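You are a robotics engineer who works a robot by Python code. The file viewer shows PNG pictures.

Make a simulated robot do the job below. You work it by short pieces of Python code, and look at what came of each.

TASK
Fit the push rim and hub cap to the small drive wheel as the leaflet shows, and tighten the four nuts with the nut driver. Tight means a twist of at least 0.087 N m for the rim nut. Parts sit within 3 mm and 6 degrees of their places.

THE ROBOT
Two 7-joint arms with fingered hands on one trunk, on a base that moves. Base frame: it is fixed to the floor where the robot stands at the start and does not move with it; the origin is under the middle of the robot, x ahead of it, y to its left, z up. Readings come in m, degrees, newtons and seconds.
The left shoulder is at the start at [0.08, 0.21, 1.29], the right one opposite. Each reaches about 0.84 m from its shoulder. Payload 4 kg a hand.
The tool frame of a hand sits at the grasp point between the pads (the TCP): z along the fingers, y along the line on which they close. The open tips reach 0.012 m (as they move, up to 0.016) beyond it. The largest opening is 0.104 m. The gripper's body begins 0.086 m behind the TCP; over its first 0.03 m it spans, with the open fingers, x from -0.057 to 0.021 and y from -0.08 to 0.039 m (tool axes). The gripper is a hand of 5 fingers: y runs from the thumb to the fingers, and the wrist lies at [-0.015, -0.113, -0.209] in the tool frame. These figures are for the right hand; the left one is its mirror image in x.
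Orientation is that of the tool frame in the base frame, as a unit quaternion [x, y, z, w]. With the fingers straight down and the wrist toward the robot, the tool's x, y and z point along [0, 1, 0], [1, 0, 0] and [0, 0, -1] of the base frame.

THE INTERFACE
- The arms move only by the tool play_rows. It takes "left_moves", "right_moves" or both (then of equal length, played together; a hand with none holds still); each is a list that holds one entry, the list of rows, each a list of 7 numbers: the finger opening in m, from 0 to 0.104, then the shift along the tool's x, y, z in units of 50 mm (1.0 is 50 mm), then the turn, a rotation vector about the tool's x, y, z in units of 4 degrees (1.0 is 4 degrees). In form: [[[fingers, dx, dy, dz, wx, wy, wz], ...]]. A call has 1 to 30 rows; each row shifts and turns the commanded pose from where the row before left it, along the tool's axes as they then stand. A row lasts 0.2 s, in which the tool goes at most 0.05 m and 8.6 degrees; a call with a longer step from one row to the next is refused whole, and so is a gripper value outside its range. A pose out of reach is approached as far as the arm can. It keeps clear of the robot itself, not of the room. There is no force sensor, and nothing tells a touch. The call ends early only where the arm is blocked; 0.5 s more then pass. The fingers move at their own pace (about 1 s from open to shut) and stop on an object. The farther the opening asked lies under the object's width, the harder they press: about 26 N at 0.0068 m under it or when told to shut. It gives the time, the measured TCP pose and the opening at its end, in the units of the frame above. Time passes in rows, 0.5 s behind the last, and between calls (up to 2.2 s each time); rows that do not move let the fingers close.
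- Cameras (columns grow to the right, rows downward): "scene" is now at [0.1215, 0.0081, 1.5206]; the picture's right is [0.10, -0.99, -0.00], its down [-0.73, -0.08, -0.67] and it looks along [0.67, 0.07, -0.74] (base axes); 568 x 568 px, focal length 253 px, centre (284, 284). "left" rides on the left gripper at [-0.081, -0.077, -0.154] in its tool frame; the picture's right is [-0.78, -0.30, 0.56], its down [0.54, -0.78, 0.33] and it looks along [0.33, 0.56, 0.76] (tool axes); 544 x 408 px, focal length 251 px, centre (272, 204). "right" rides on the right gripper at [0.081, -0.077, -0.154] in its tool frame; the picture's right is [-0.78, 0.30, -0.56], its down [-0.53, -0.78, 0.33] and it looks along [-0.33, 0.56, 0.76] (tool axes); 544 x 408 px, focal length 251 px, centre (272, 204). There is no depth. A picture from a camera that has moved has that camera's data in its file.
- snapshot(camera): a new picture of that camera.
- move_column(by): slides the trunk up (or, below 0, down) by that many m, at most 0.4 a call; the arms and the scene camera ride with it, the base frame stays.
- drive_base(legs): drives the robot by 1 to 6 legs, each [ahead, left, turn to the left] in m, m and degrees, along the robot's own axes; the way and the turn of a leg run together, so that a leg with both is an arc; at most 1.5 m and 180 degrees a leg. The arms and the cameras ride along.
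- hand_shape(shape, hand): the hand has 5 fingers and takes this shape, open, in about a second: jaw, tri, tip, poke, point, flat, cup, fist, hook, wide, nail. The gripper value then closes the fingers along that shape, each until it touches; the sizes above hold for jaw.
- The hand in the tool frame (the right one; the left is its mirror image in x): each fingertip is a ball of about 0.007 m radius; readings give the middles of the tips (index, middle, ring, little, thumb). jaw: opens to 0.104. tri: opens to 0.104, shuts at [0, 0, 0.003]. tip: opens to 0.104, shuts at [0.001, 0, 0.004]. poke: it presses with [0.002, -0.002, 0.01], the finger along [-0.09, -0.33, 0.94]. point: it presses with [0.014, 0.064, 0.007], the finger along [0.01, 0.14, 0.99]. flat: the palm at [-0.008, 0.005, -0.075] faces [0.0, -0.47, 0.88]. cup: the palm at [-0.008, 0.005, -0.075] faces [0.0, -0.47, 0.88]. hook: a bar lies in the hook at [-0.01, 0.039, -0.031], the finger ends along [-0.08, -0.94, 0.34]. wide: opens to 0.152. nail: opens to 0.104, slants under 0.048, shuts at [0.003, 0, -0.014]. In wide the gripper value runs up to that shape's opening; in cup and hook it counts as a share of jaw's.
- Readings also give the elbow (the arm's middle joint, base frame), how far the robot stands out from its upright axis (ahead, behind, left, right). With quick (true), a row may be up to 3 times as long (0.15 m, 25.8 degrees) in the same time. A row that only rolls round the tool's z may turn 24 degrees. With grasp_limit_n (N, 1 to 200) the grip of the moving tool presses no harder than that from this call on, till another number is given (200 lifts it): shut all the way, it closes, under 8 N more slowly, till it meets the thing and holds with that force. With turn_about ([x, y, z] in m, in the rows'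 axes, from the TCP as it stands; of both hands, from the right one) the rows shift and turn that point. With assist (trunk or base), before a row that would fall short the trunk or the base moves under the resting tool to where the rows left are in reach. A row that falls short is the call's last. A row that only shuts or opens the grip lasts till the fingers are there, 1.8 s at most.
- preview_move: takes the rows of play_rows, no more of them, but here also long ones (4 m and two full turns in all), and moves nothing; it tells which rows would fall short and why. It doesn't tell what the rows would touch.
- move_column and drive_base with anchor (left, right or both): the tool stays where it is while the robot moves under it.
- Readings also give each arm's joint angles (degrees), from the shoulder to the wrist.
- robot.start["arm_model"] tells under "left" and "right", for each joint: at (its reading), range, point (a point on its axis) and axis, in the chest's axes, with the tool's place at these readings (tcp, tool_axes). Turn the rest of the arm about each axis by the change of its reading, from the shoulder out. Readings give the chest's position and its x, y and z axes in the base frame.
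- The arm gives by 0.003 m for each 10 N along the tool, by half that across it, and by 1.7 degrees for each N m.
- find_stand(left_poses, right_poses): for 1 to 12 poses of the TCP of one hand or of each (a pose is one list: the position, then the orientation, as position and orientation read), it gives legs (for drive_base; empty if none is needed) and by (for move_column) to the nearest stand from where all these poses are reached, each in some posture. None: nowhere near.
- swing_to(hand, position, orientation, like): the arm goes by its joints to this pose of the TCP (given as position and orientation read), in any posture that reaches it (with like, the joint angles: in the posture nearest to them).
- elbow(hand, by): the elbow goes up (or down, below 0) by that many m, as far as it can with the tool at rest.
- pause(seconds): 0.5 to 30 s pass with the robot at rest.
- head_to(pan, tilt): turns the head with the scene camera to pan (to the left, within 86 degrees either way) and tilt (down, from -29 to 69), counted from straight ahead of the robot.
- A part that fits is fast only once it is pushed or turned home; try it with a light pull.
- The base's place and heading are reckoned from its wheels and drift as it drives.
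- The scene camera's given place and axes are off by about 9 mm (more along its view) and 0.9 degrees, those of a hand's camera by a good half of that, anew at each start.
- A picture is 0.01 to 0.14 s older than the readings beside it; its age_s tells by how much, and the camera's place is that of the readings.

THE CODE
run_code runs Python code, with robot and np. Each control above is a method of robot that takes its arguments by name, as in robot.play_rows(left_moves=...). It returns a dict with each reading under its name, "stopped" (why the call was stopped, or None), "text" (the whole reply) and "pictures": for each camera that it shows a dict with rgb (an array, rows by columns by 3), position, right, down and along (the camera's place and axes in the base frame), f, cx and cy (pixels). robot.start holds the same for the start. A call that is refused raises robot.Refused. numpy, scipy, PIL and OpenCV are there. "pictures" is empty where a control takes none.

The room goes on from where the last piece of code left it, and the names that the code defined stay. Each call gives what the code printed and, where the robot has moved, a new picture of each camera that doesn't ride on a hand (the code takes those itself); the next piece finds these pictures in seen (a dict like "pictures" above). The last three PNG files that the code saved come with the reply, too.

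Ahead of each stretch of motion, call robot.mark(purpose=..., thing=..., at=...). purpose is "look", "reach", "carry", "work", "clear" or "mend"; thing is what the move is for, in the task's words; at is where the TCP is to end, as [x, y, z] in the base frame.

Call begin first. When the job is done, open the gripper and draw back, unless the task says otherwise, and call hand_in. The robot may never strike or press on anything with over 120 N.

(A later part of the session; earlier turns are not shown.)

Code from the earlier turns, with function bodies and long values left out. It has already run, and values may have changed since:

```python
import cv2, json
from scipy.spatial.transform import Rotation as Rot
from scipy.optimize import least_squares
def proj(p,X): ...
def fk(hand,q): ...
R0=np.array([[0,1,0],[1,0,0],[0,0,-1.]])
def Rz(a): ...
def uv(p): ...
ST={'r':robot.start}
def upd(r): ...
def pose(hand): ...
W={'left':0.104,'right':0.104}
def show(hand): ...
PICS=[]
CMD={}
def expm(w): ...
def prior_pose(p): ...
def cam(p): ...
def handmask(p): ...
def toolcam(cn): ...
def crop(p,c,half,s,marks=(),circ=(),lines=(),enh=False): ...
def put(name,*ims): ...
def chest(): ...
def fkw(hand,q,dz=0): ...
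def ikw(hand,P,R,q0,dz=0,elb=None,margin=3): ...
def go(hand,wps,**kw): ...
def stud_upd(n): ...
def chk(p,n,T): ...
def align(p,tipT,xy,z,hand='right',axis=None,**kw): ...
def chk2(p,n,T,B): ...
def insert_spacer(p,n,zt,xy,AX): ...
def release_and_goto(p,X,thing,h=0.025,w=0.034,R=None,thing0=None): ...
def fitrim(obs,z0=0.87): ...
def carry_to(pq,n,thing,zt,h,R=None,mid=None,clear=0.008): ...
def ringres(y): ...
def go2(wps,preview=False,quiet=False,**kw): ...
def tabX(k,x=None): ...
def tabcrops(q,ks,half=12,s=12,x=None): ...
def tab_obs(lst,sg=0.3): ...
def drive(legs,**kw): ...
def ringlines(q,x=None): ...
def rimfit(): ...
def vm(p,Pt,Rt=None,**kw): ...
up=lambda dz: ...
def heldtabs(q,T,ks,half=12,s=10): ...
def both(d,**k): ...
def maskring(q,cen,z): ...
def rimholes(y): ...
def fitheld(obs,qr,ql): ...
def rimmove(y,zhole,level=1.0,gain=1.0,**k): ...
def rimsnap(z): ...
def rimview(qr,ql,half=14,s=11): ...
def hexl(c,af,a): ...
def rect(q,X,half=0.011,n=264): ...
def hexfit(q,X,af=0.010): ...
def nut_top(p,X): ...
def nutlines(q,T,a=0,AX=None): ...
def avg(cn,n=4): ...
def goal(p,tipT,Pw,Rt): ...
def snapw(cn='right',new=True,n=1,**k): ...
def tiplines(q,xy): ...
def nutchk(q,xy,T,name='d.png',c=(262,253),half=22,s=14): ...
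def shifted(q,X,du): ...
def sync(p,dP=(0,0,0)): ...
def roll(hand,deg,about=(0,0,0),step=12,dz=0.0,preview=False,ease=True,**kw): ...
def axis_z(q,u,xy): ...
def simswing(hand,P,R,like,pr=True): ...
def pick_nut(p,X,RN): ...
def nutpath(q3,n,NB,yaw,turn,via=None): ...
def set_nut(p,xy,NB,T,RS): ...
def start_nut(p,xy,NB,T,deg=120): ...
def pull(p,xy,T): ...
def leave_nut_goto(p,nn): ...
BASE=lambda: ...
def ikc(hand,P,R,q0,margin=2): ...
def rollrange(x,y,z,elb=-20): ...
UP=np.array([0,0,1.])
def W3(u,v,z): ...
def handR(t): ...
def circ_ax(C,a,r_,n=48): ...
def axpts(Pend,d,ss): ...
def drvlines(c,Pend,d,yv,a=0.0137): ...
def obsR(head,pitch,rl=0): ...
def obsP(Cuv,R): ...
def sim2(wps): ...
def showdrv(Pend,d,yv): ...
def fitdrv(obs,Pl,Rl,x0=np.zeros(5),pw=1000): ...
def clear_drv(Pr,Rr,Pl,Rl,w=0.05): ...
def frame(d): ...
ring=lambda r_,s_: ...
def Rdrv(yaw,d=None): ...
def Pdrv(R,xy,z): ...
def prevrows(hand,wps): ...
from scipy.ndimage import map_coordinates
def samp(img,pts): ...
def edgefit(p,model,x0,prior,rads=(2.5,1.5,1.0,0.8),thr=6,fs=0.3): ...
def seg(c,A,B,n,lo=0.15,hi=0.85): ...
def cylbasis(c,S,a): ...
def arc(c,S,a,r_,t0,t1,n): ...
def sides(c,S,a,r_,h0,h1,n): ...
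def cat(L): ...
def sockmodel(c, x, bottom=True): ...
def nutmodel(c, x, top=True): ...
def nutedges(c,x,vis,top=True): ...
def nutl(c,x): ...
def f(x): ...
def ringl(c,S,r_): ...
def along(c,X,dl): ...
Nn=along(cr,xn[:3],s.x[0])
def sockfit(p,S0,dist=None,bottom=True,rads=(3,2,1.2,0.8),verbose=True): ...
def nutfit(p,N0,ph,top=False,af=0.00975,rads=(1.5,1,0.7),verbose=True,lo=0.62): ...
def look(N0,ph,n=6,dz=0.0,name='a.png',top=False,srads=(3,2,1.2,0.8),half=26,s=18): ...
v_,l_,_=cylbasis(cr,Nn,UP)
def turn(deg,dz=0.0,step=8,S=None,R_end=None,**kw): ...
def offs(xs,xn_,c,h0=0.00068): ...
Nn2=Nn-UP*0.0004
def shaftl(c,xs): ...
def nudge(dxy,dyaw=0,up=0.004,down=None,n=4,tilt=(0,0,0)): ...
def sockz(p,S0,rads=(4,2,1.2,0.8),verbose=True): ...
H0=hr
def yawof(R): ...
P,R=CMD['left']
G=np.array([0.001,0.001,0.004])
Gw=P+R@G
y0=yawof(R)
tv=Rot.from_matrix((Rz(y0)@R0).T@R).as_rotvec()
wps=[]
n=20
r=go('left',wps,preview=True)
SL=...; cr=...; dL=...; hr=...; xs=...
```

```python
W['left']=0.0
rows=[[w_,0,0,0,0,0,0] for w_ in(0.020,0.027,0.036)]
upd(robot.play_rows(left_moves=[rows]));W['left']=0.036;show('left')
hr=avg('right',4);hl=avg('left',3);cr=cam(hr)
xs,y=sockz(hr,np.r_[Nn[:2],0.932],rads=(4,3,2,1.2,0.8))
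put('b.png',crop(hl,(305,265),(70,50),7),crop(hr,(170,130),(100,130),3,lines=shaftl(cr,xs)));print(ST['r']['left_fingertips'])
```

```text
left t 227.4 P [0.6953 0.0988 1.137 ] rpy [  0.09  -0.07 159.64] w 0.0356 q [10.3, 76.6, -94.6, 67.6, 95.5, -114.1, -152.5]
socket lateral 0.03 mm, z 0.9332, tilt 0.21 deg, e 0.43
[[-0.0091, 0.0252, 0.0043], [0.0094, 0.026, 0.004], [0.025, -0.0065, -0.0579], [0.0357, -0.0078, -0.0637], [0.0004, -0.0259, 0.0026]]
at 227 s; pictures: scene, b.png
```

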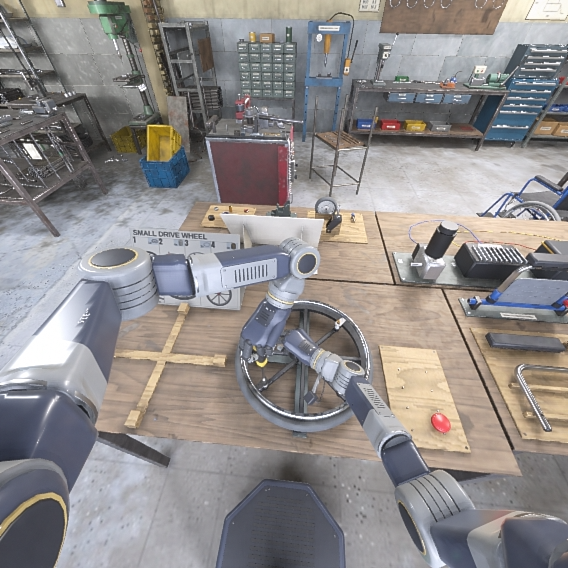

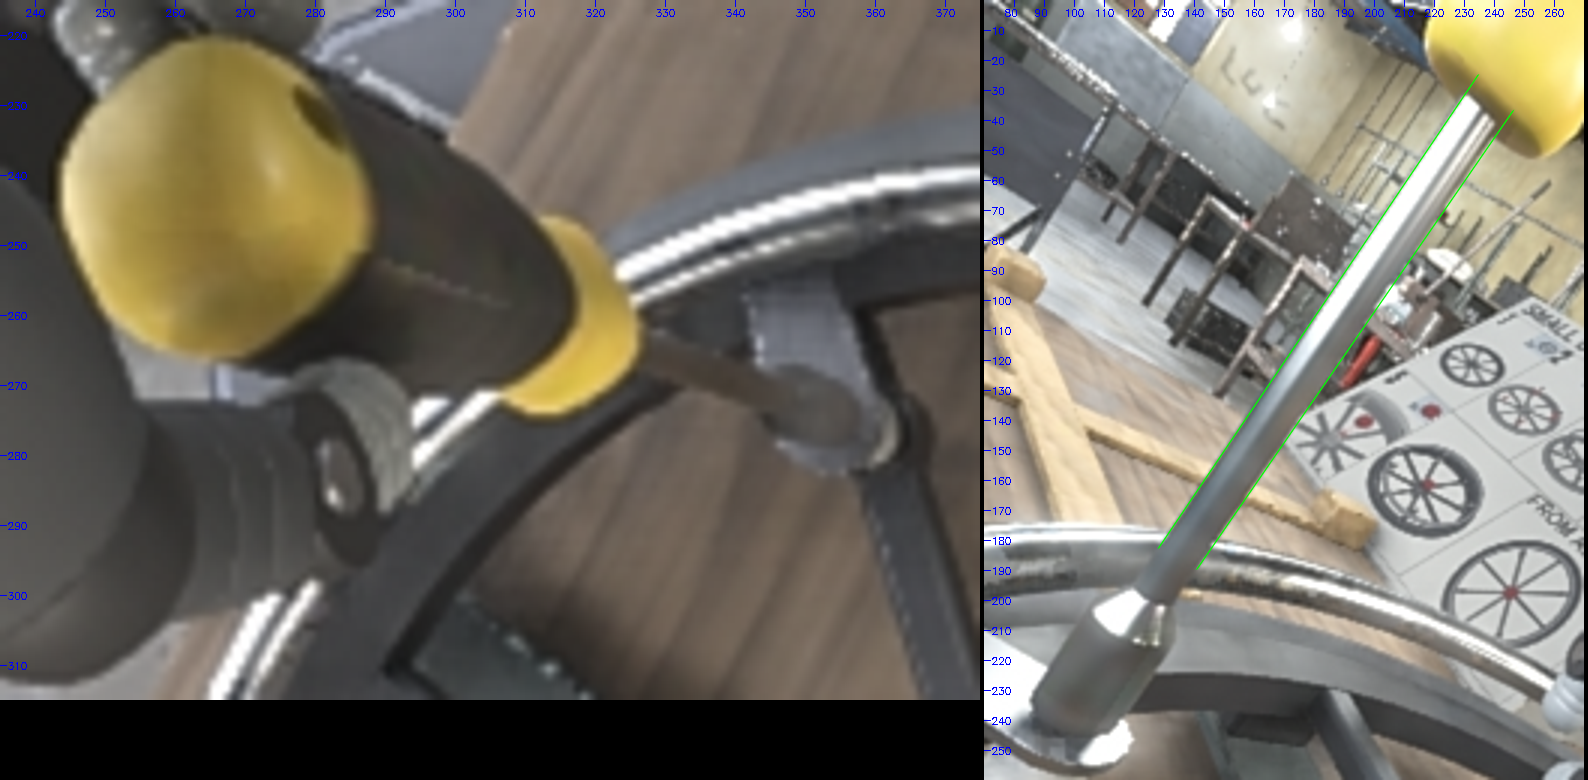

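```python
hr=avg('right',8);cr=cam(hr)
xs,y=sockz(hr,np.r_[Nn[:2],0.9265],rads=(3,2,1.2,0.8))
put('a.png',crop(H0,(105,228),(36,36),11),crop(hr,(105,228),(36,36),11,circ=[(a,0.1) for a in sockmodel(cr,xs)[0]]))
hl=avg('left',4);TL=toolcam('left')
def ymask(p,box=(215,195,350,300)):
    im=p['rgb'].astype(float);s=(np.minimum(im[...,0],im[...,1])-im[...,2])/(im[...,0]+10);m=np.zeros(s.shape,np.uint8);x0,y0,x1,y1=box;m[y0:y1,x0:x1]=s[y0:y1,x0:x1]>0.28;return m,s
m,s_=ymask(hl);n,lab,st,ce=cv2.connectedComponentsWithStats(m);print([(st[i],np.round(ce[i]+.5,1)) for i in range(1,n) if st[i,4]>30])
put('b.png',crop(hl,(295,255),(70,50),7,lines=drvlines(TL,np.array([0.001,0.001,-0.020]),np.array([0,0,1.]),np.array([0,1.,0]),0.0143)))
```

```text
socket lateral 0.06 mm, z 0.9266, tilt 0.14 deg, e 0.40
[(array([ 245,  220,   43,   46, 1377], dtype=int32), array([267.6, 244.4])), (array([307, 247,  20,  28, 273], dtype=int32), array([317.9, 263.6]))]
at 227 s; pictures: a.png, b.png
```

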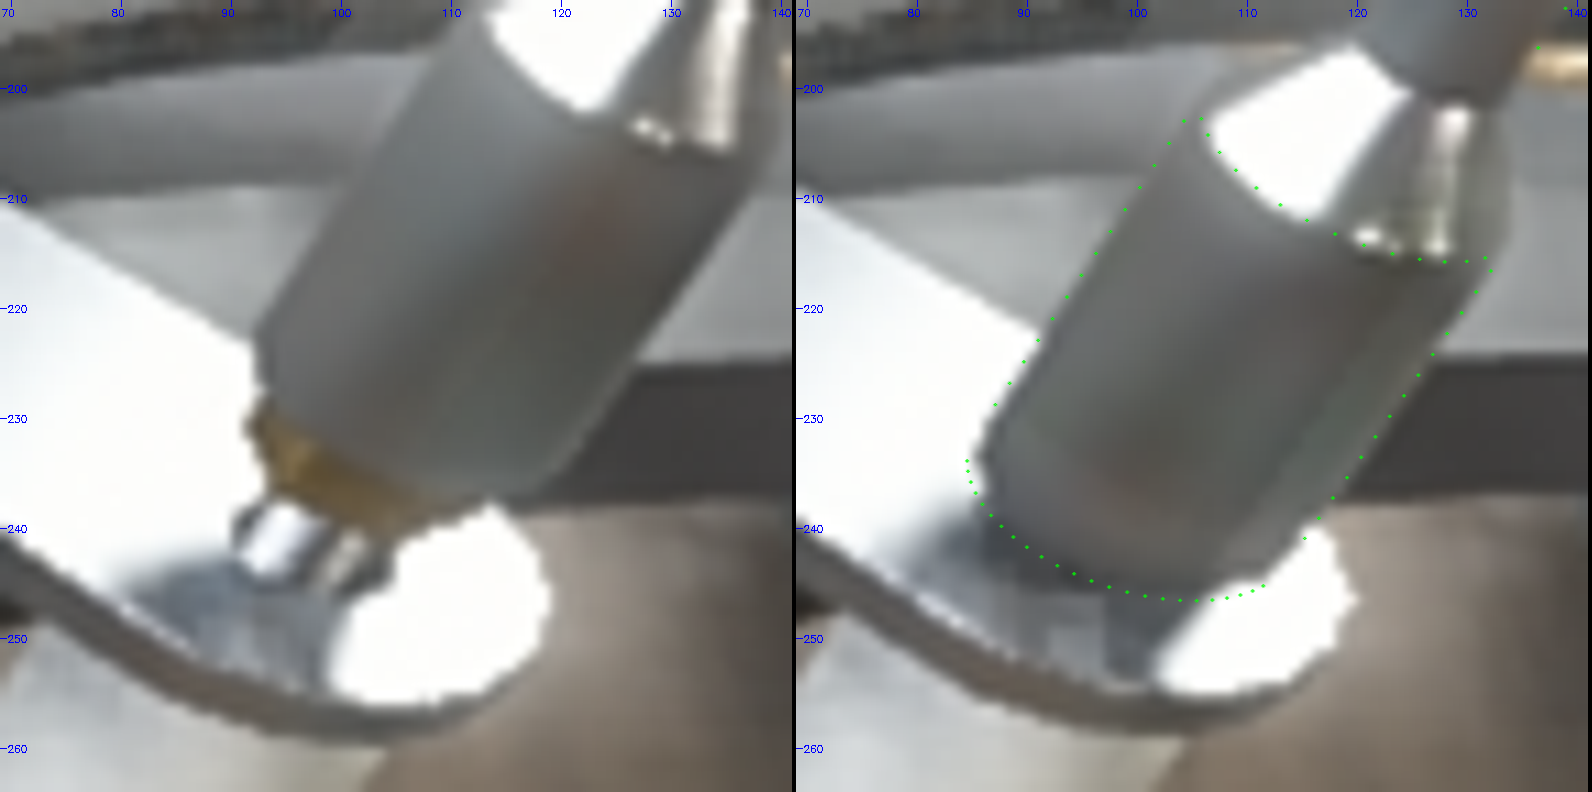

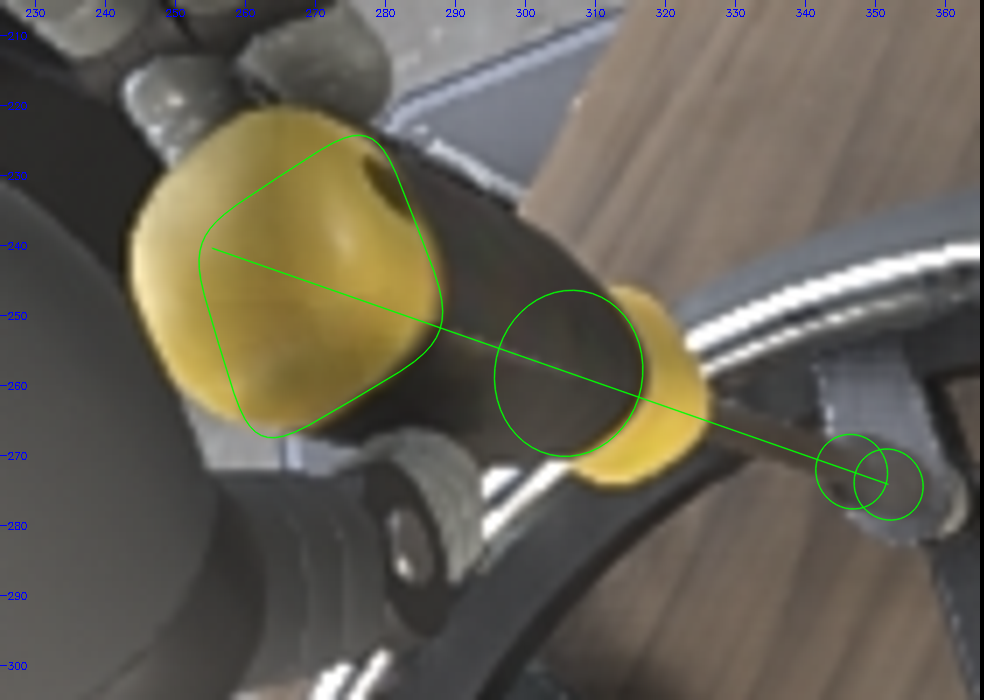

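```python
AX=(0.001,0.001,0.0)
def rollrows(deg,w,step,dz=0.0,w0=None):
    n=int(np.ceil(abs(deg)/step));f=np.ones(n)
    if n>=4: f=np.r_[0.35,0.7,np.ones(n-2),0.7,0.35]
    f=f/f.sum();return [[w,0.,0.,float(dz*k/0.05),0.,0.,float(deg*k/4)] for k in f]
def playroll(rows,preview=False,quiet=False,**kw):
    if preview: r=robot.preview_move(left_moves=[rows],turn_about=list(AX));print(r['text'].split('\n')[0]);return 'every row' in r['text']
    r=upd(robot.play_rows(left_moves=[rows],turn_about=list(AX),**kw))
    deg=4*sum(x[6] for x in rows);dz=0.05*sum(x[3] for x in rows);P,R=CMD['left'];R1=R@Rz(deg);a=np.array(AX);CMD['left']=(P+R@a-R1@a+R[:,2]*dz,R1);W['left']=rows[-1][0]
    for l in r['text'].split('\n'):
        if 'out of reach' in l or 'short' in l or 'blocked' in l: print('!!',l)
    if not quiet:
        show('left');P,R=pose('left');print('   read-cmd mm',np.round((P-CMD['left'][0])*1000,1),'deg',np.round(np.degrees(Rot.from_matrix(R@CMD['left'][1].T).as_rotvec()),2))
    return r
back=[[0.056,0,0,0,0,0,0]]+rollrows(-270,0.056,20,dz=0.005)
print(len(back));playroll(back,preview=True);playroll(back+rollrows(270,0.056,24),preview=True) if len(back)+14<=30 else None
```

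```text
17
every row is in reach
at 227 s; pictures: scene
```

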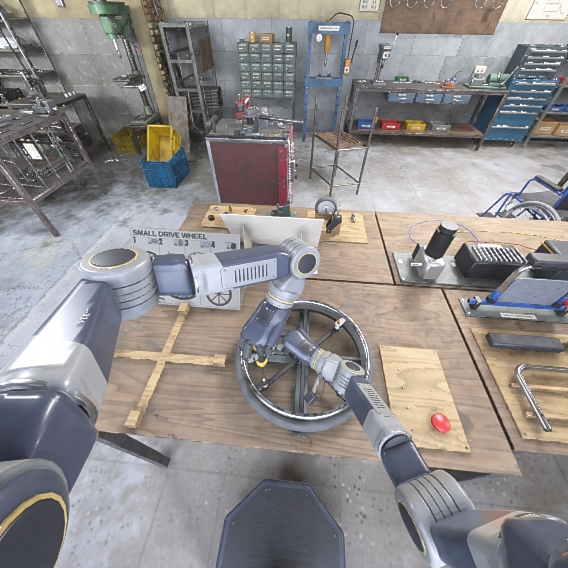

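```python
back=[[0.056,0,0,0.1,0,0,0]]+rollrows(-270,0.056,20)
playroll(back)
def status(z0,name='b.png',n=4,xy=None):
    global hr,hl,cr,xs
    hr=avg('right',n);hl=avg('left',2);cr=cam(hr);xy=Nn[:2] if xy is None else xy
    xs,y=sockz(hr,np.r_[xy,z0],rads=(3,2,1.2,0.8))
    m,s_=ymask(hl);k,lab,st,ce=cv2.connectedComponentsWithStats(m);print([(st[i].tolist(),np.round(ce[i]+.5,1).tolist()) for i in range(1,k) if st[i,4]>30],ST['r']['left_fingertips'][:2],ST['r']['left_fingertips'][4],'elbow',np.round(uv(ST['r']['left_elbow']),2))
    put(name,crop(hl,(295,255),(70,50),6,lines=drvlines(TL,np.array([0.001,0.001,-0.026]),np.array([0,0,1.]),np.array([0,1.,0]),0.0143)),crop(hr,proj(cr,np.r_[xy,0.935]),(30,30),10,circ=[(a,0.1) for a in sockmodel(cr,xs)[0]]))
status(0.9266)
```

```text
left t 231.9 P [0.6936 0.0972 1.1317] rpy [ 0.02 -0.11 70.08] w 0.055 q [15.5, 69.1, -98.6, 100.9, 44.8, -115.8, 140.1]
   read-cmd mm [-3.3  1.1  1. ] deg [ 0.11 -0.02  0.08]
socket lateral 0.14 mm, z 0.9267, tilt 0.19 deg, e 0.43
[([241, 218, 45, 46, 1491], [263.8, 240.1]), ([305, 245, 20, 28, 278], [316.6, 260.3])] [[-0.0091, 0.0351, 0.0038], [0.0088, 0.0344, 0.0039]] [0.0006, -0.0358, 0.003] elbow [0.62 0.15 1.36]
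at 232 s; pictures: scene, b.png
```

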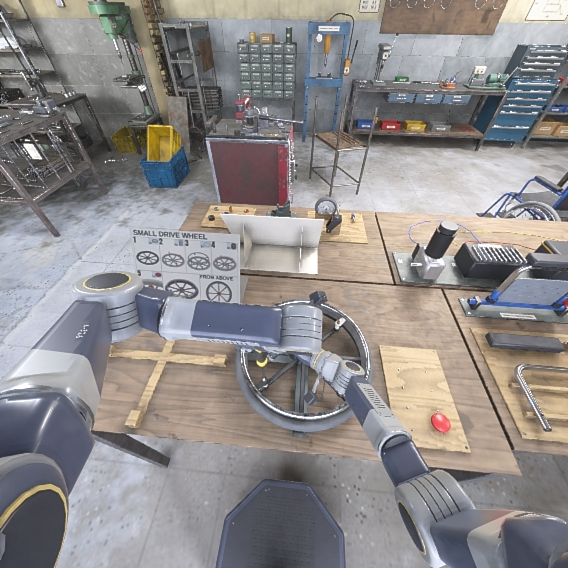

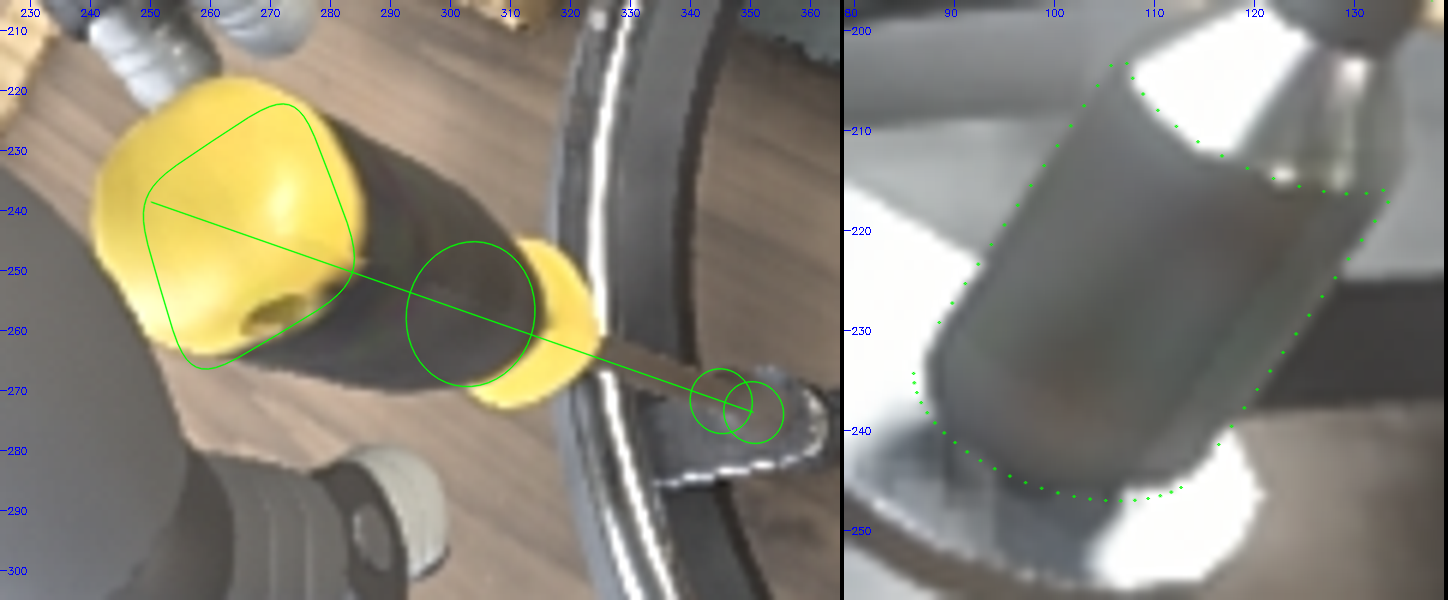

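```python
fwd=[[0.0,0,0,0,0,0,0]]+rollrows(270,0.0,14)
if playroll([[0.056]+x[1:] for x in fwd],preview=True):
    playroll(fwd,grasp_limit_n=9);status(0.926)
```

```text
every row is in reach
left t 238.9 P [0.6945 0.0986 1.1316] rpy [  0.19  -0.13 161.61] w 0.0218 q [8.9, 84.0, -106.8, 66.6, 107.6, -105.4, -153.3]
   read-cmd mm [-3.1  0.6  0.9] deg [-0.13  0.19  1.61]
socket lateral 1.27 mm, z 0.9264, tilt -1.66 deg, e 0.42
[([246, 223, 42, 46, 1443], [266.0, 246.1]), ([305, 249, 22, 28, 286], [317.4, 264.9])] [[-0.0094, 0.0156, 0.0044], [0.0091, 0.0153, 0.0036]] [0.0016, -0.0226, 0.0025] elbow [0.65 0.12 1.43]
at 239 s; pictures: scene, b.png
```

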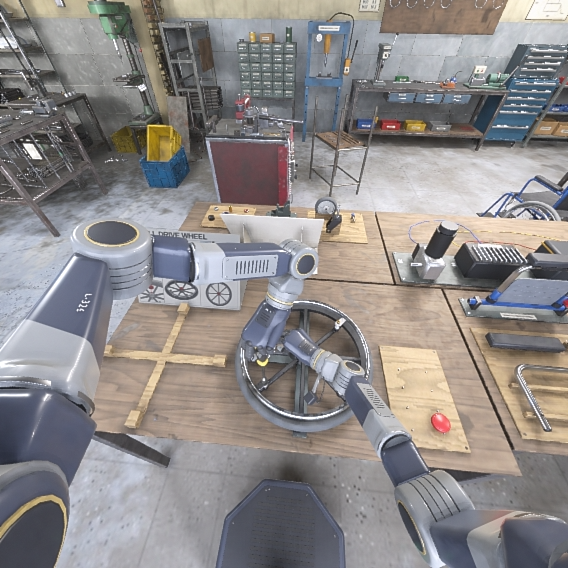

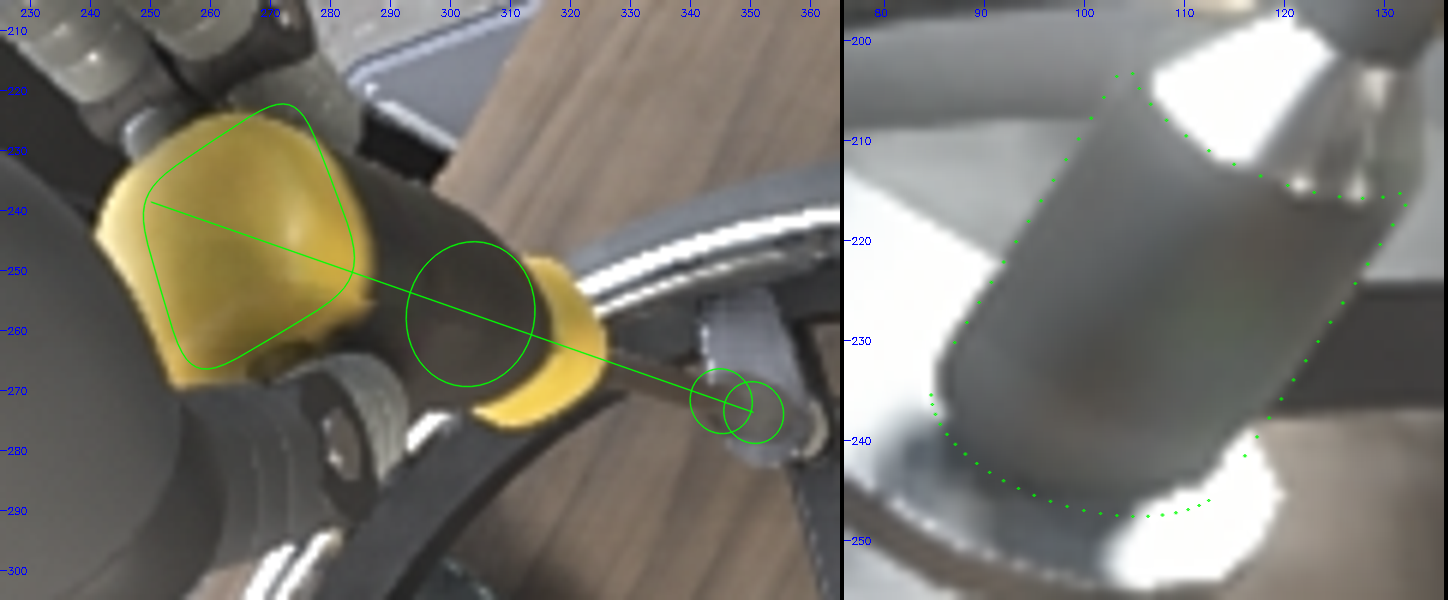

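```python
r=robot.snapshot(camera='left');print([k for k in r.keys()])
def sockz(p,S0,rads=(3,2,1.2,0.8),verbose=True):
    """socket from its sides and the shoulder arc, then the lean from the yellow flange"""
    c=cam(p);v,l,_=cylbasis(c,S0,UP)
    def full(y): return np.r_[S0+l*y[0]+UP*y[1],(l*tl)[:2],0.00753,0.0222,0.0035]
    def model(y):
        x=full(y);a=np.r_[x[3:5],1];return cat(sides(c,x[:3],a,x[5],0.004,x[6]-0.002,14)+[arc(c,x[:3]+a*x[6],a,x[5],-65,65,14)])
    # lean: centre of the yellow flange across the picture of the vertical
    im=p['rgb'].astype(float);s=(np.minimum(im[...,0],im[...,1])-im[...,2])/(im[...,0]+10)
    h=0.131;g=np.linspace(-0.03,0.03,241);pts=proj(c,S0+UP*h+np.outer(g,l));tl=0
    val=map_coordinates(s,[pts[:,1]-.5,pts[:,0]-.5],order=1,mode='constant',cval=0)>0.3
    if val.sum()>40 and pts[val,1].min()>1: tl=(g[val].min()+g[val].max())/2/h
    y,T_,e=edgefit(p,model,[0,0],lambda y:[],rads=rads)
    if verbose: print('socket lateral %.2f mm, z %.4f, lean %.2f deg (flange %.1f mm wide), e %.2f'%(y[0]*1e3,S0[2]+y[1],np.degrees(tl),val.sum()*0.25,e))
    return full(y),y
xs,y=sockz(hr,np.r_[Nn[:2],0.9266])
put('a.png',crop(hr,(170,130),(110,130),4,lines=shaftl(cr,xs)+[proj(cr,np.array([np.r_[Nn[:2],0.92],np.r_[Nn[:2],1.08]]))]))
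```

```text
['stopped', 'text', 'taken', 'pictures']
socket lateral 0.63 mm, z 0.9264, lean 1.69 deg (flange 23.5 mm wide), e 0.42
at 239 s; pictures: a.png
```

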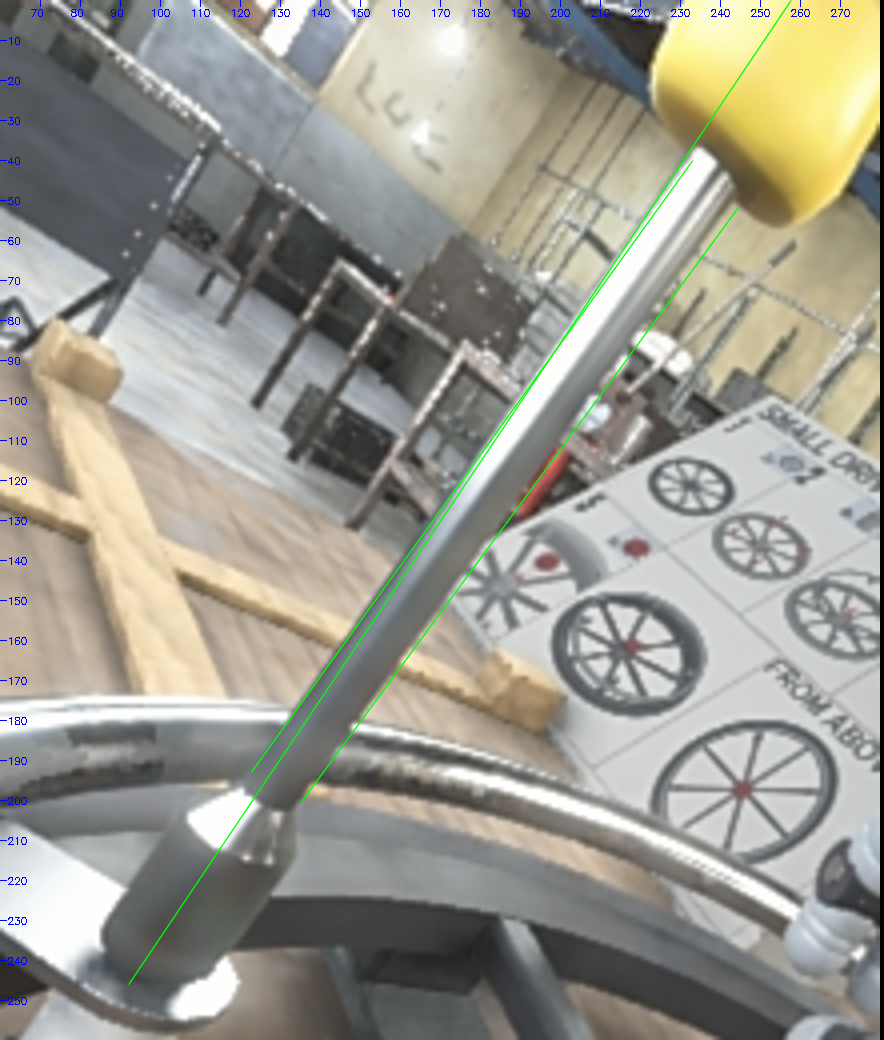

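```python
def register(p,ref,X0):
    """shift p's camera so that the still parts round the nut fall where they do in ref"""
    c=cam(ref);u0=proj(c,X0-UP*0.02);g=lambda q:cv2.GaussianBlur(q['rgb'].astype(np.float32).mean(-1),(0,0),1.0)
    m=np.zeros(p['rgb'].shape[:2],np.uint8);cv2.circle(m,(int(u0[0]),int(u0[1])),75,1,-1)
    a,b=proj(c,X0-UP*0.012),proj(c,X0+UP*0.12);cv2.line(m,tuple(a.astype(int)),tuple(b.astype(int)),0,56);m*=handmask(ref)
    M=np.eye(2,3,dtype=np.float32)
    cc,M=cv2.findTransformECC(g(ref),g(p),M,cv2.MOTION_TRANSLATION,(3,60,1e-5),m,1)
    q=dict(p);q['rgb']=cv2.warpAffine(p['rgb'],M,p['rgb'].shape[1::-1],flags=cv2.INTER_CUBIC+cv2.WARP_INVERSE_MAP,borderMode=cv2.BORDER_REPLICATE)
    q['est']=ref['est'] if 'est' in ref else prior_pose(ref);q['shift']=M[:,2].copy();return q
HREF=H0
def status(z0,name='b.png',n=4,pic=True):
    global hr,hl,cr,xs
    hr=register(avg('right',n),HREF,Nn);hl=avg('left',2);cr=cam(hr);xy=Nn[:2]
    xs,y=sockz(hr,np.r_[xy,z0])
    m,s_=ymask(hl);k,lab,st,ce=cv2.connectedComponentsWithStats(m);print('  shift',np.round(hr['shift'],1),[np.round(ce[i]+.5,1).tolist() for i in range(1,k) if st[i,4]>30],ST['r']['left_fingertips'][:2],ST['r']['left_fingertips'][4],'elbow',np.round(uv(ST['r']['left_elbow']),2))
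    if pic: put(name,crop(hl,(295,255),(70,50),6,lines=drvlines(TL,np.array([0.001,0.001,-0.026]),np.array([0,0,1.]),np.array([0,1.,0]),0.0143)),crop(hr,proj(cr,np.r_[xy,0.935]),(30,30),10,circ=[(a,0.1) for a in sockmodel(cr,xs)[0]]))
    return xs[2]
for q_ in [p_ for p_ in PICS if p_['cam']=='right' and p_['state'].get('t') in(225.7,227.4,231.9,238.9)][::4]:
    print(q_['state']['t'],end=' ');sockz(register(q_,HREF,Nn),np.r_[Nn[:2],0.932 if q_['state']['t']<226 else 0.9266])
back=[[0.056,0,0,0.0,0,0,0]]+rollrows(-270,0.056,20)
if playroll(back,preview=True): playroll(back);status(0.9255)
```

```text
225.7 socket lateral 0.10 mm, z 0.9320, lean 0.11 deg (flange 23.2 mm wide), e 0.33
225.7 socket lateral 0.11 mm, z 0.9320, lean 0.05 deg (flange 23.0 mm wide), e 0.34
227.4 socket lateral 0.20 mm, z 0.9265, lean -0.16 deg (flange 25.0 mm wide), e 0.29
227.4 socket lateral 0.21 mm, z 0.9265, lean -0.16 deg (flange 25.0 mm wide), e 0.30
227.4 socket lateral 0.21 mm, z 0.9265, lean -0.16 deg (flange 25.0 mm wide), e 0.30
231.9 socket lateral 0.27 mm, z 0.9264, lean -0.05 deg (flange 25.5 mm wide), e 0.29
238.9 socket lateral 0.02 mm, z 0.9260, lean 1.09 deg (flange 24.0 mm wide), e 0.31
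every row is in reach
left t 244.2 P [0.695  0.0973 1.1313] rpy [-0.3  -0.28 71.81] w 0.0571 q [15.0, 70.2, -99.1, 100.3, 46.7, -115.6, 142.5]
   read-cmd mm [-1.9  1.2  0.6] deg [ 0.17 -0.38  1.81]
socket lateral 0.21 mm, z 0.9258, lean -0.16 deg (flange 23.2 mm wide), e 0.35
  shift [ 0.3 -0.4] [[262.7, 241.6], [316.0, 262.0]] [[-0.0086, 0.0353, 0.0044], [0.009, 0.0349, 0.004]] [0.0005, -0.0358, 0.0031] elbow [0.63 0.15 1.36]
at 244 s; pictures: scene, b.png
```

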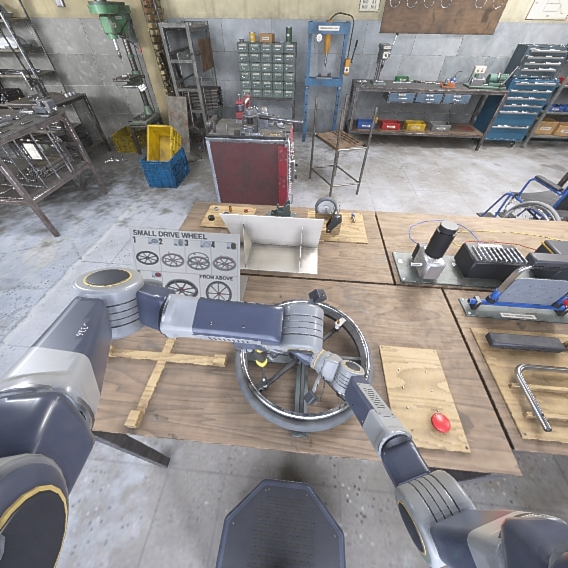

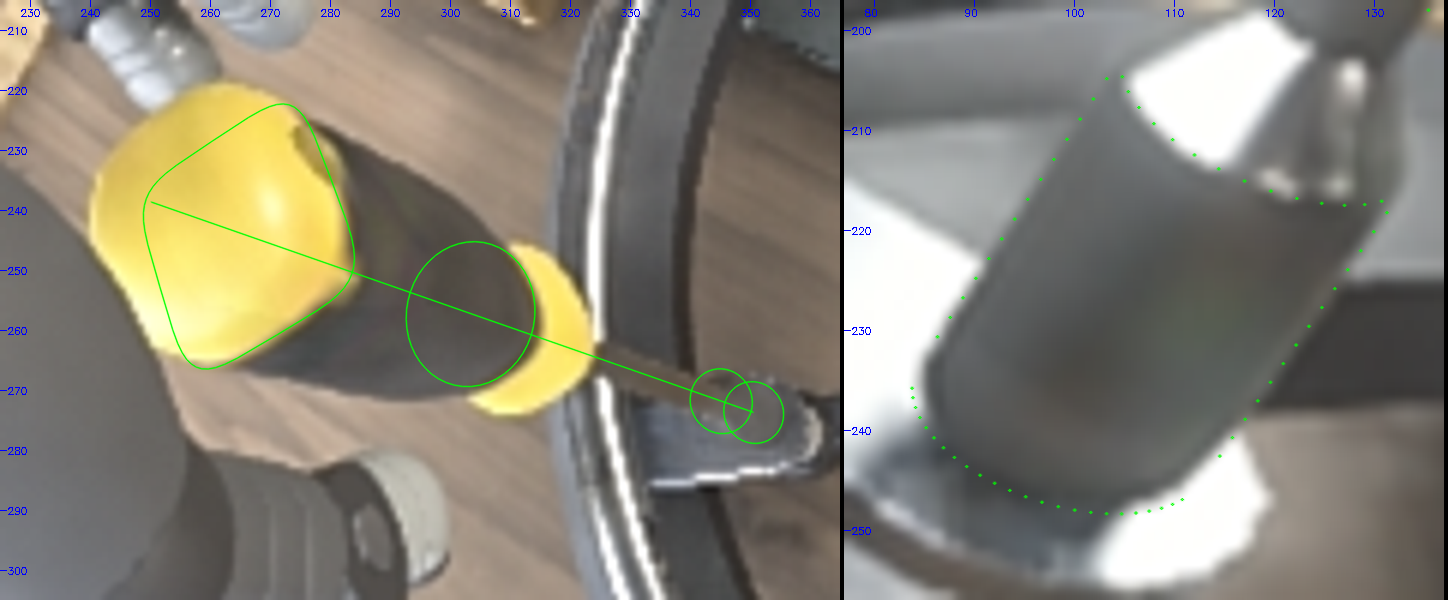

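```python
c0=cam(HREF)
for z_ in(0.9227,0.9237,0.9247): print(z_,np.round(proj(c0,np.r_[Nn[:2]+l_[:2]*0.0002,z_]),1))
def syncyaw():
    P,R=CMD['left'];d=yawof(pose('left')[1])-yawof(R);d=(d+180)%360-180;R1=Rz(d)@R;a=np.array(AX);CMD['left']=(P+R@a-R1@a,R1)
syncyaw()
def capxy(p):
    m,s_=ymask(p);k,lab,st,ce=cv2.connectedComponentsWithStats(m);i=1+st[1:,4].argmax();return ce[i]+.5,st[i,4]
LOG=[]
def tile(): return np.vstack([crop(hl,(285,250),(55,40),3),crop(hr,proj(cr,np.r_[Nn[:2],0.935]),(33,30),5)])
def stroke(deg=270,F=10,step=17,dz=0.0,z0=None):
    fwd=[[0.0,0,0,0,0,0,0]]+rollrows(deg,0.0,step,dz=dz)
    if not playroll([[0.056]+x[1:] for x in fwd],preview=True): raise Exception('reach')
    playroll(fwd,grasp_limit_n=F);status(xs[2],pic=False);syncyaw();LOG.append(tile())
def regrip(deg=270,dz=0.0):
    back=[[0.056,0,0,dz/0.05,0,0,0]]+rollrows(-deg,0.056,22)
    if not playroll(back,preview=True): raise Exception('reach')
    playroll(back);status(xs[2]-0.0003,pic=False);syncyaw();LOG.append(tile())
    c_,a_=capxy(hl)
    if np.abs(c_-[263,241]).max()>4.5: put('b.png',*LOG);raise Exception('handle off centre %s'%c_)
LOG.clear()
for i in range(2): stroke();regrip(dz=0.0007)
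put('b.png',*LOG)
```

```text
0.9227 [ 96.4 243.2]
0.9237 [ 97.3 241.9]
0.9247 [ 98.2 240.6]
every row is in reach
!! left hand out of reach, approached as far as the arm can: row 9 (row 9: the arm would meet the robot's body; short by 0.0 m and 10.0 degrees)
left t 247.6 P [0.6927 0.0988 1.1313] rpy [  0.36  -0.05 -36.77] w 0.0223 q [38.9, 104.5, -131.2, 113.5, 40.7, -16.6, 62.1]
   read-cmd mm [-4.9  0.8  0.6] deg [ -0.3   -0.42 161.42]
socket lateral 0.26 mm, z 0.9257, lean -0.87 deg (flange 26.2 mm wide), e 0.27
  shift [-0.6 -0.6] [[263.9, 244.8], [318.0, 263.1]] [[-0.0106, 0.0169, 0.0042], [0.0096, 0.0179, 0.0038]] [-0.0002, -0.0227, 0.0033] elbow [0.57 0.25 1.55]
left hand would fall short: row 14, 15, 16 (row 14: joint 7 at its end (1 is at the shoulder); short by 0.001 m and 4.0 degrees; another posture of the arm reaches the last pose; with assist the robot looks for a place from which the rows are in reach)
Traceback (most recent call last):
  File "code156", line 22, in <module>
    for i in range(2): stroke();regrip(dz=0.0007)
                                ~~~~~~^^^^^^^^^^^
  File "code156", line 17, in regrip
    if not playroll(back,preview=True): raise Exception('reach')
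                                        ^^^^^^^^^^^^^^^^^^^^^^^^
Exception: reach
at 248 s; pictures: scene
```

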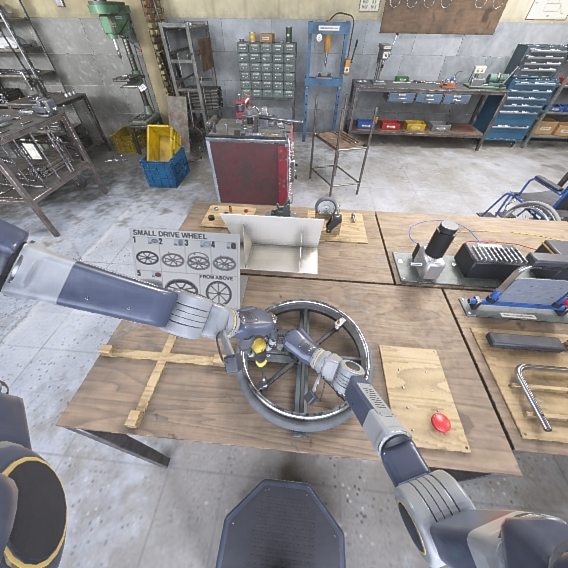

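```python
print(ST['r']['text'])
def swivtab(xy,z=1.131,dz=0,base=None,sws=(-20,-40,-55,-70,-85,-100),yaws=range(120,-241,-30)):
    for j3 in sws:
        out={}
        q0,e=ikw('left',np.r_[xy,z],Rz(0)@R0,[5,30,j3,110,0,-80,20],dz=dz,elb=j3,margin=0)
        for sg in(1,-1):
            q=q0.copy()
            for yw in range(0,sg*250,sg*10):
                q,e=ikw('left',np.r_[xy,z],Rz(yw)@R0,q,dz=dz,margin=-40,elb=None) if 0 else ikj3(np.r_[xy,z],Rz(yw)@R0,q,j3,dz);out[yw]=q.copy()
        print('J3',j3,'elbow z %.2f'%fkw('left',out[0],dz)[2][3][2],' '.join('%d:(%d,%d,%d)'%(y_,out[y_][4],out[y_][5],out[y_][6]) for y_ in yaws))
def ikj3(P,R,q0,j3,dz=0,hand='left'):
    ch,A=chest();ch=ch+[0,0,dz]
    def f(q):
        p,Rq,pts=fk(hand,q);return np.r_[(ch+A@p-P)*1000,Rot.from_matrix(A@Rq@R.T).as_rotvec()*300,(q[2]-j3)*3,(q-q0)*0.002]
    s=least_squares(f,q0,max_nfev=40);return s.x,np.linalg.norm(s.fun[:6])
swivtab(Nn[:2])
```

```text
t: 247.6
left_position: [0.6927, 0.0988, 1.1313]
left_orientation: [0.894, 0.448, 0.003, -0.001]
left_width: 0.0223
left_shape: tri
left_fingertips: [[-0.0106, 0.0169, 0.0042], [0.0096, 0.0179, 0.0038], [0.0246, -0.0053, -0.0645], [0.037, -0.005, -0.0704], [-0.0002, -0.0227, 0.0033]]
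left_joint angles: [38.9, 104.5, -131.2, 113.5, 40.7, -16.6, 62.1]
left_elbow: [0.5036, 0.3712, 1.5454]
left hand out of reach, approached as far as the arm can: row 9 (row 9: the arm would meet the robot's body; short by 0.0 m and 10.0 degrees)
right_position: [0.8039, 0.0943, 0.9601]
right_orientation: [0.167, 0.913, 0.367, 0.069]
right_width: 0.0063
right_shape: tri
right_fingertips: [[0.0087, 0.0098, 0.0043], [-0.0091, 0.0101, 0.0035], [-0.0247, -0.0074, -0.0544], [-0.0374, -0.0076, -0.0626], [0.0002, -0.0107, 0.0035]]
right_joint angles: [0.9, 16.9, -23.8, 44.4, 120.2, -41.1, -126.0]
right_elbow: [0.5053, -0.2667, 1.1652]
left joints allow a turn about the tool's z of: [0.0, -140.0]
trunk travel left (down, up): [-0.833, 0.007]
robot x, y, heading: [0.3087, -0.0901, 13.1]
stands out: [0.562, 0.27, 0.477, 0.283]
chest position: [0.3134, -0.0864, 1.4573]
chest axes: [[0.9738, 0.2272, -0.0027], [-0.2272, 0.9738, -0.0002], [0.0026, 0.0008, 1.0]]
head pan, tilt: [6.0, 47.4]
J3 -20 elbow z 1.16 120:(-17,-141,129) 90:(-32,-130,97) 60:(-34,-115,70) 30:(-25,-97,41) 0:(-2,-87,6) -30:(22,-91,-27) -60:(41,-101,-52) -90:(51,-113,-75) -120:(53,-124,-98) -150:(45,-135,-124) -180:(29,-142,-156) -210:(5,-145,-193) -240:(-17,-141,-230)
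J3 -40 elbow z 1.16 120:(3,-142,143) 90:(-17,-134,107) 60:(-27,-118,76) 30:(-22,-98,44) 0:(-1,-87,8) -30:(25,-89,-23) -60:(47,-97,-48) -90:(61,-106,-70) -120:(66,-117,-93) -150:(62,-128,-118) -180:(50,-137,-146) -210:(29,-142,-179) -240:(3,-142,-216)
J3 -55 elbow z 1.16 120:(23,-140,155) 90:(-2,-135,117) 60:(-18,-120,82) 30:(-19,-100,48) 0:(0,-87,10) -30:(27,-87,-20) -60:(52,-92,-43) -90:(69,-99,-67) -120:(77,-110,-90) -150:(75,-121,-115) -180:(65,-131,-141) -210:(47,-138,-170) -240:(23,-140,-204)
J3 -70 elbow z 1.16 120:(43,-135,167) 90:(17,-134,132) 60:(-5,-122,93) 30:(-13,-102,54) 0:(1,-87,15) -30:(31,-84,-14) -60:(60,-84,-38) -90:(79,-90,-64) -120:(89,-100,-89) -150:(88,-113,-113) -180:(79,-123,-138) -210:(64,-131,-163) -240:(43,-135,-192)
J3 -85 elbow z 1.18 120:(62,-126,175) 90:(40,-127,147) 60:(14,-121,111) 30:(-1,-104,68) 0:(8,-86,26) -30:(38,-76,-2) -60:(70,-71,-32) -90:(92,-77,-63) -120:(102,-89,-90) -150:(102,-103,-114) -180:(94,-114,-137) -210:(80,-122,-160) -240:(62,-126,-184)
J3 -100 elbow z 1.27 120:(80,-115,180) 90:(61,-115,158) 60:(39,-112,131) 30:(19,-100,94) 0:(21,-78,53) -30:(47,-59,16) -60:(83,-51,-27) -90:(109,-62,-66) -120:(118,-78,-94) -150:(116,-94,-118) -180:(108,-105,-139) -210:(95,-111,-159) -240:(80,-115,-179)
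at 248 s; pictures: none, as the robot has not moved
```

```python
P,R=pose('left');q=np.array(ST['r']['left_joint angles'])
for j3 in range(-125,-59,5):
    q,e=ikj3(P,R,q,j3);print(j3,np.round(q),np.round(uv(fkw('left',q)[2][3]),3))
CMD['left']=(np.array([0.6972,0.0975,1.1307]),Rz(yawof(R))@R0)
robot.mark(purpose='mend',thing='left elbow, for the nut driver',at=[float(a) for a in P])
playroll([[0.056,0,0,0,0,0,0]],quiet=True)
```

```text
-125 [  44.   98. -125.  113.   52.  -22.   45.] [0.564 0.272 1.512]
-120 [  47.   92. -120.  113.   56.  -28.   35.] [0.551 0.289 1.48 ]
-115 [  51.   86. -115.  113.   58.  -34.   27.] [0.536 0.301 1.443]
-110 [  54.   78. -110.  113.   58.  -41.   20.] [0.519 0.307 1.402]
-105 [  57.   70. -105.  113.   57.  -49.   14.] [0.5   0.304 1.358]
-100 [  59.   61. -100.  113.   55.  -56.    7.] [0.481 0.293 1.315]
-95 [ 60.  52. -95. 113.  52. -63.   1.] [0.462 0.274 1.276]
-90 [ 61.  44. -90. 113.  49. -69.  -4.] [0.446 0.249 1.243]
-85 [ 60.  37. -85. 113.  46. -75.  -9.] [0.434 0.223 1.218]
-80 [ 59.  32. -80. 113.  43. -79. -14.] [0.424 0.198 1.2  ]
-75 [ 57.  27. -75. 113.  41. -82. -17.] [0.417 0.177 1.187]
-70 [ 54.  23. -70. 113.  38. -84. -20.] [0.412 0.158 1.179]
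-65 [ 51.  20. -65. 113.  37. -86. -23.] [0.409 0.143 1.173]
-60 [ 47.  18. -60. 113.  35. -88. -25.] [0.406 0.13  1.169]
at 249 s; pictures: scene
```

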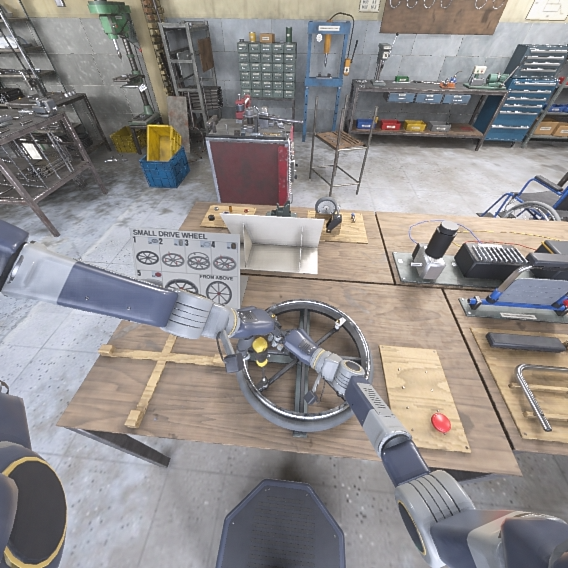

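```python
r=upd(robot.elbow(hand='left',by=-0.35));show('left');print(r['left_elbow'],[l for l in r['text'].split('\n') if 'allow' in l or 'elbow' in l])
status(0.9255)
```

```text
left t 251.8 P [0.6929 0.0977 1.131 ] rpy [  0.1   -0.05 -36.51] w 0.0556 q [58.9, 30.3, -79.2, 113.4, 42.5, -79.3, -14.1]
[0.3678, 0.2825, 1.1945] ['left_elbow: [0.3678, 0.2825, 1.1945]', 'right_elbow: [0.5054, -0.267, 1.1674]']
socket lateral 0.15 mm, z 0.9255, lean -0.11 deg (flange 26.2 mm wide), e 0.34
  shift [ 0.6 -0.6] [[261.9, 243.5], [316.6, 263.0]] [[-0.0096, 0.0351, 0.0038], [0.0079, 0.0347, 0.0039]] [-0.0005, -0.0367, 0.0029] elbow [0.42 0.19 1.19]
at 252 s; pictures: scene, b.png
```

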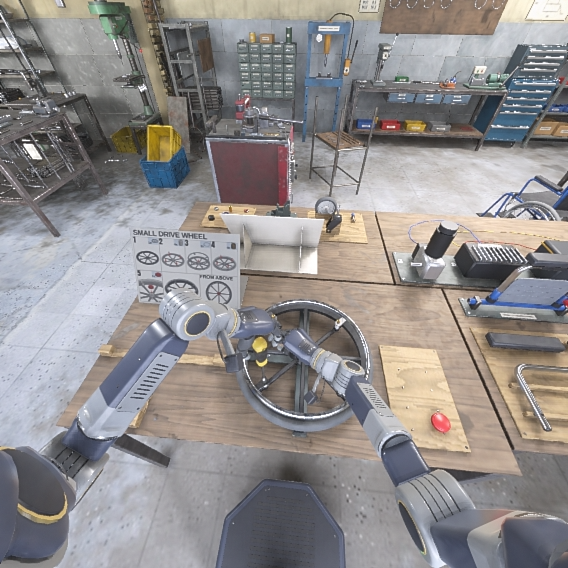

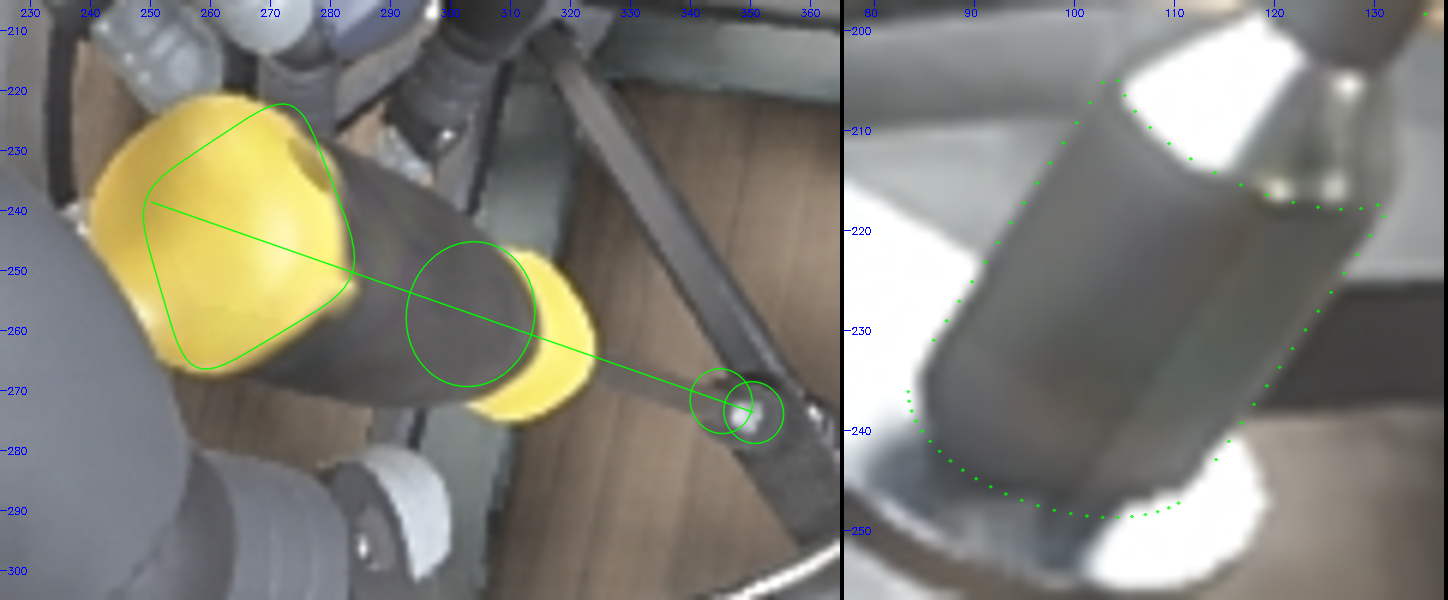

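```python
robot.mark(purpose='work',thing='near-left nut, with the nut driver',at=[float(a) for a in pose('left')[0]])
TURNED=[538.0]
def stroke(deg=180,F=10,step=17,dz=0.0):
    fwd=[[0.0,0,0,0,0,0,0]]+rollrows(deg,0.0,step,dz=dz)
    if not playroll([[0.056]+x[1:] for x in fwd],preview=True): raise Exception('reach')
    r=playroll(fwd,grasp_limit_n=F);status(xs[2],pic=False);syncyaw();LOG.append(tile());TURNED[0]+=deg
    if 'out of reach' in r['text'] or r['stopped']: put('b.png',*LOG);raise Exception('short')
def regrip(deg=180,dz=0.0):
    back=[[0.056,0,0,dz/0.05,0,0,0]]+rollrows(-deg,0.056,22)
    if not playroll(back,preview=True): raise Exception('reach')
    r=playroll(back);status(xs[2]-0.0003,pic=False);syncyaw();LOG.append(tile())
    c_,a_=capxy(hl)
    if np.abs(c_-[263,242]).max()>4.5 or 'out of reach' in r['text'] or r['stopped']: put('b.png',*LOG);raise Exception('handle off centre %s'%c_)
LOG.clear()
stroke(102);regrip(dz=0.001);stroke();regrip(dz=0.0005)
put('b.png',*LOG);print(TURNED)
```

```text
every row is in reach
left t 255.2 P [0.6943 0.0991 1.1319] rpy [  -0.22   -0.35 -138.77] w 0.0235 q [26.2, 62.5, -76.4, 71.4, 95.4, -104.8, -105.1]
   read-cmd mm [-4.4 -0.   1.2] deg [-0.07  0.41 -0.01]
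socket lateral 0.22 mm, z 0.9253, lean 0.55 deg (flange 25.8 mm wide), e 0.29
  shift [ 0.6 -0.5] [[263.7, 246.1], [317.0, 263.9]] [[-0.007, 0.0162, 0.0042], [0.0084, 0.0179, 0.0046]] [-0.0007, -0.0229, 0.0029] elbow [0.59 0.19 1.32]
every row is in reach
left t 257.9 P [0.6947 0.0971 1.131 ] rpy [-0.22 -0.35 41.84] w 0.0565 q [22.7, 24.1, -70.0, 112.2, -14.6, -110.4, 69.9]
   read-cmd mm [-3.8  0.8  1.3] deg [ 0.07 -0.41  0.62]
socket lateral 0.24 mm, z 0.9253, lean -0.05 deg (flange 24.5 mm wide), e 0.30
  shift [ 0.2 -0.8] [[261.9, 241.9], [315.9, 261.6]] [[-0.0091, 0.0349, 0.0044], [0.0091, 0.0358, 0.0041]] [0.0003, -0.0363, 0.0039] elbow [0.46 0.12 1.18]
every row is in reach
left t 262.2 P [0.6943 0.1001 1.1309] rpy [  -0.11   -0.3  -138.67] w 0.0237 q [26.3, 62.7, -76.7, 71.4, 95.6, -104.6, -105.2]
   read-cmd mm [-4.4  1.   1.2] deg [-0.12  0.3  -0.51]
socket lateral 0.01 mm, z 0.9251, lean 0.16 deg (flange 25.5 mm wide), e 0.34
  shift [ 1.1 -0.4] [[264.6, 246.0], [316.9, 264.4]] [[-0.0095, 0.0179, 0.0039], [0.0092, 0.0168, 0.004]] [0.0002, -0.0237, 0.0031] elbow [0.59 0.19 1.31]
every row is in reach
left t 266.1 P [0.6931 0.0969 1.1297] rpy [-0.06 -0.15 41.59] w 0.0562 q [23.3, 24.1, -70.6, 112.3, -14.2, -110.2, 70.0]
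   read-cmd mm [-5.4  0.6  0.5] deg [ 0.06 -0.15  0.26]
socket lateral 0.00 mm, z 0.9249, lean 0.00 deg (flange 24.2 mm wide), e 0.37
  shift [ 0.7 -0.6] [[262.1, 241.7], [316.5, 261.1]] [[-0.0087, 0.0349, 0.0038], [0.0081, 0.0341, 0.0041]] [0.0, -0.036, 0.0027] elbow [0.46 0.12 1.19]
[820.0]
at 266 s; pictures: scene, b.png
```

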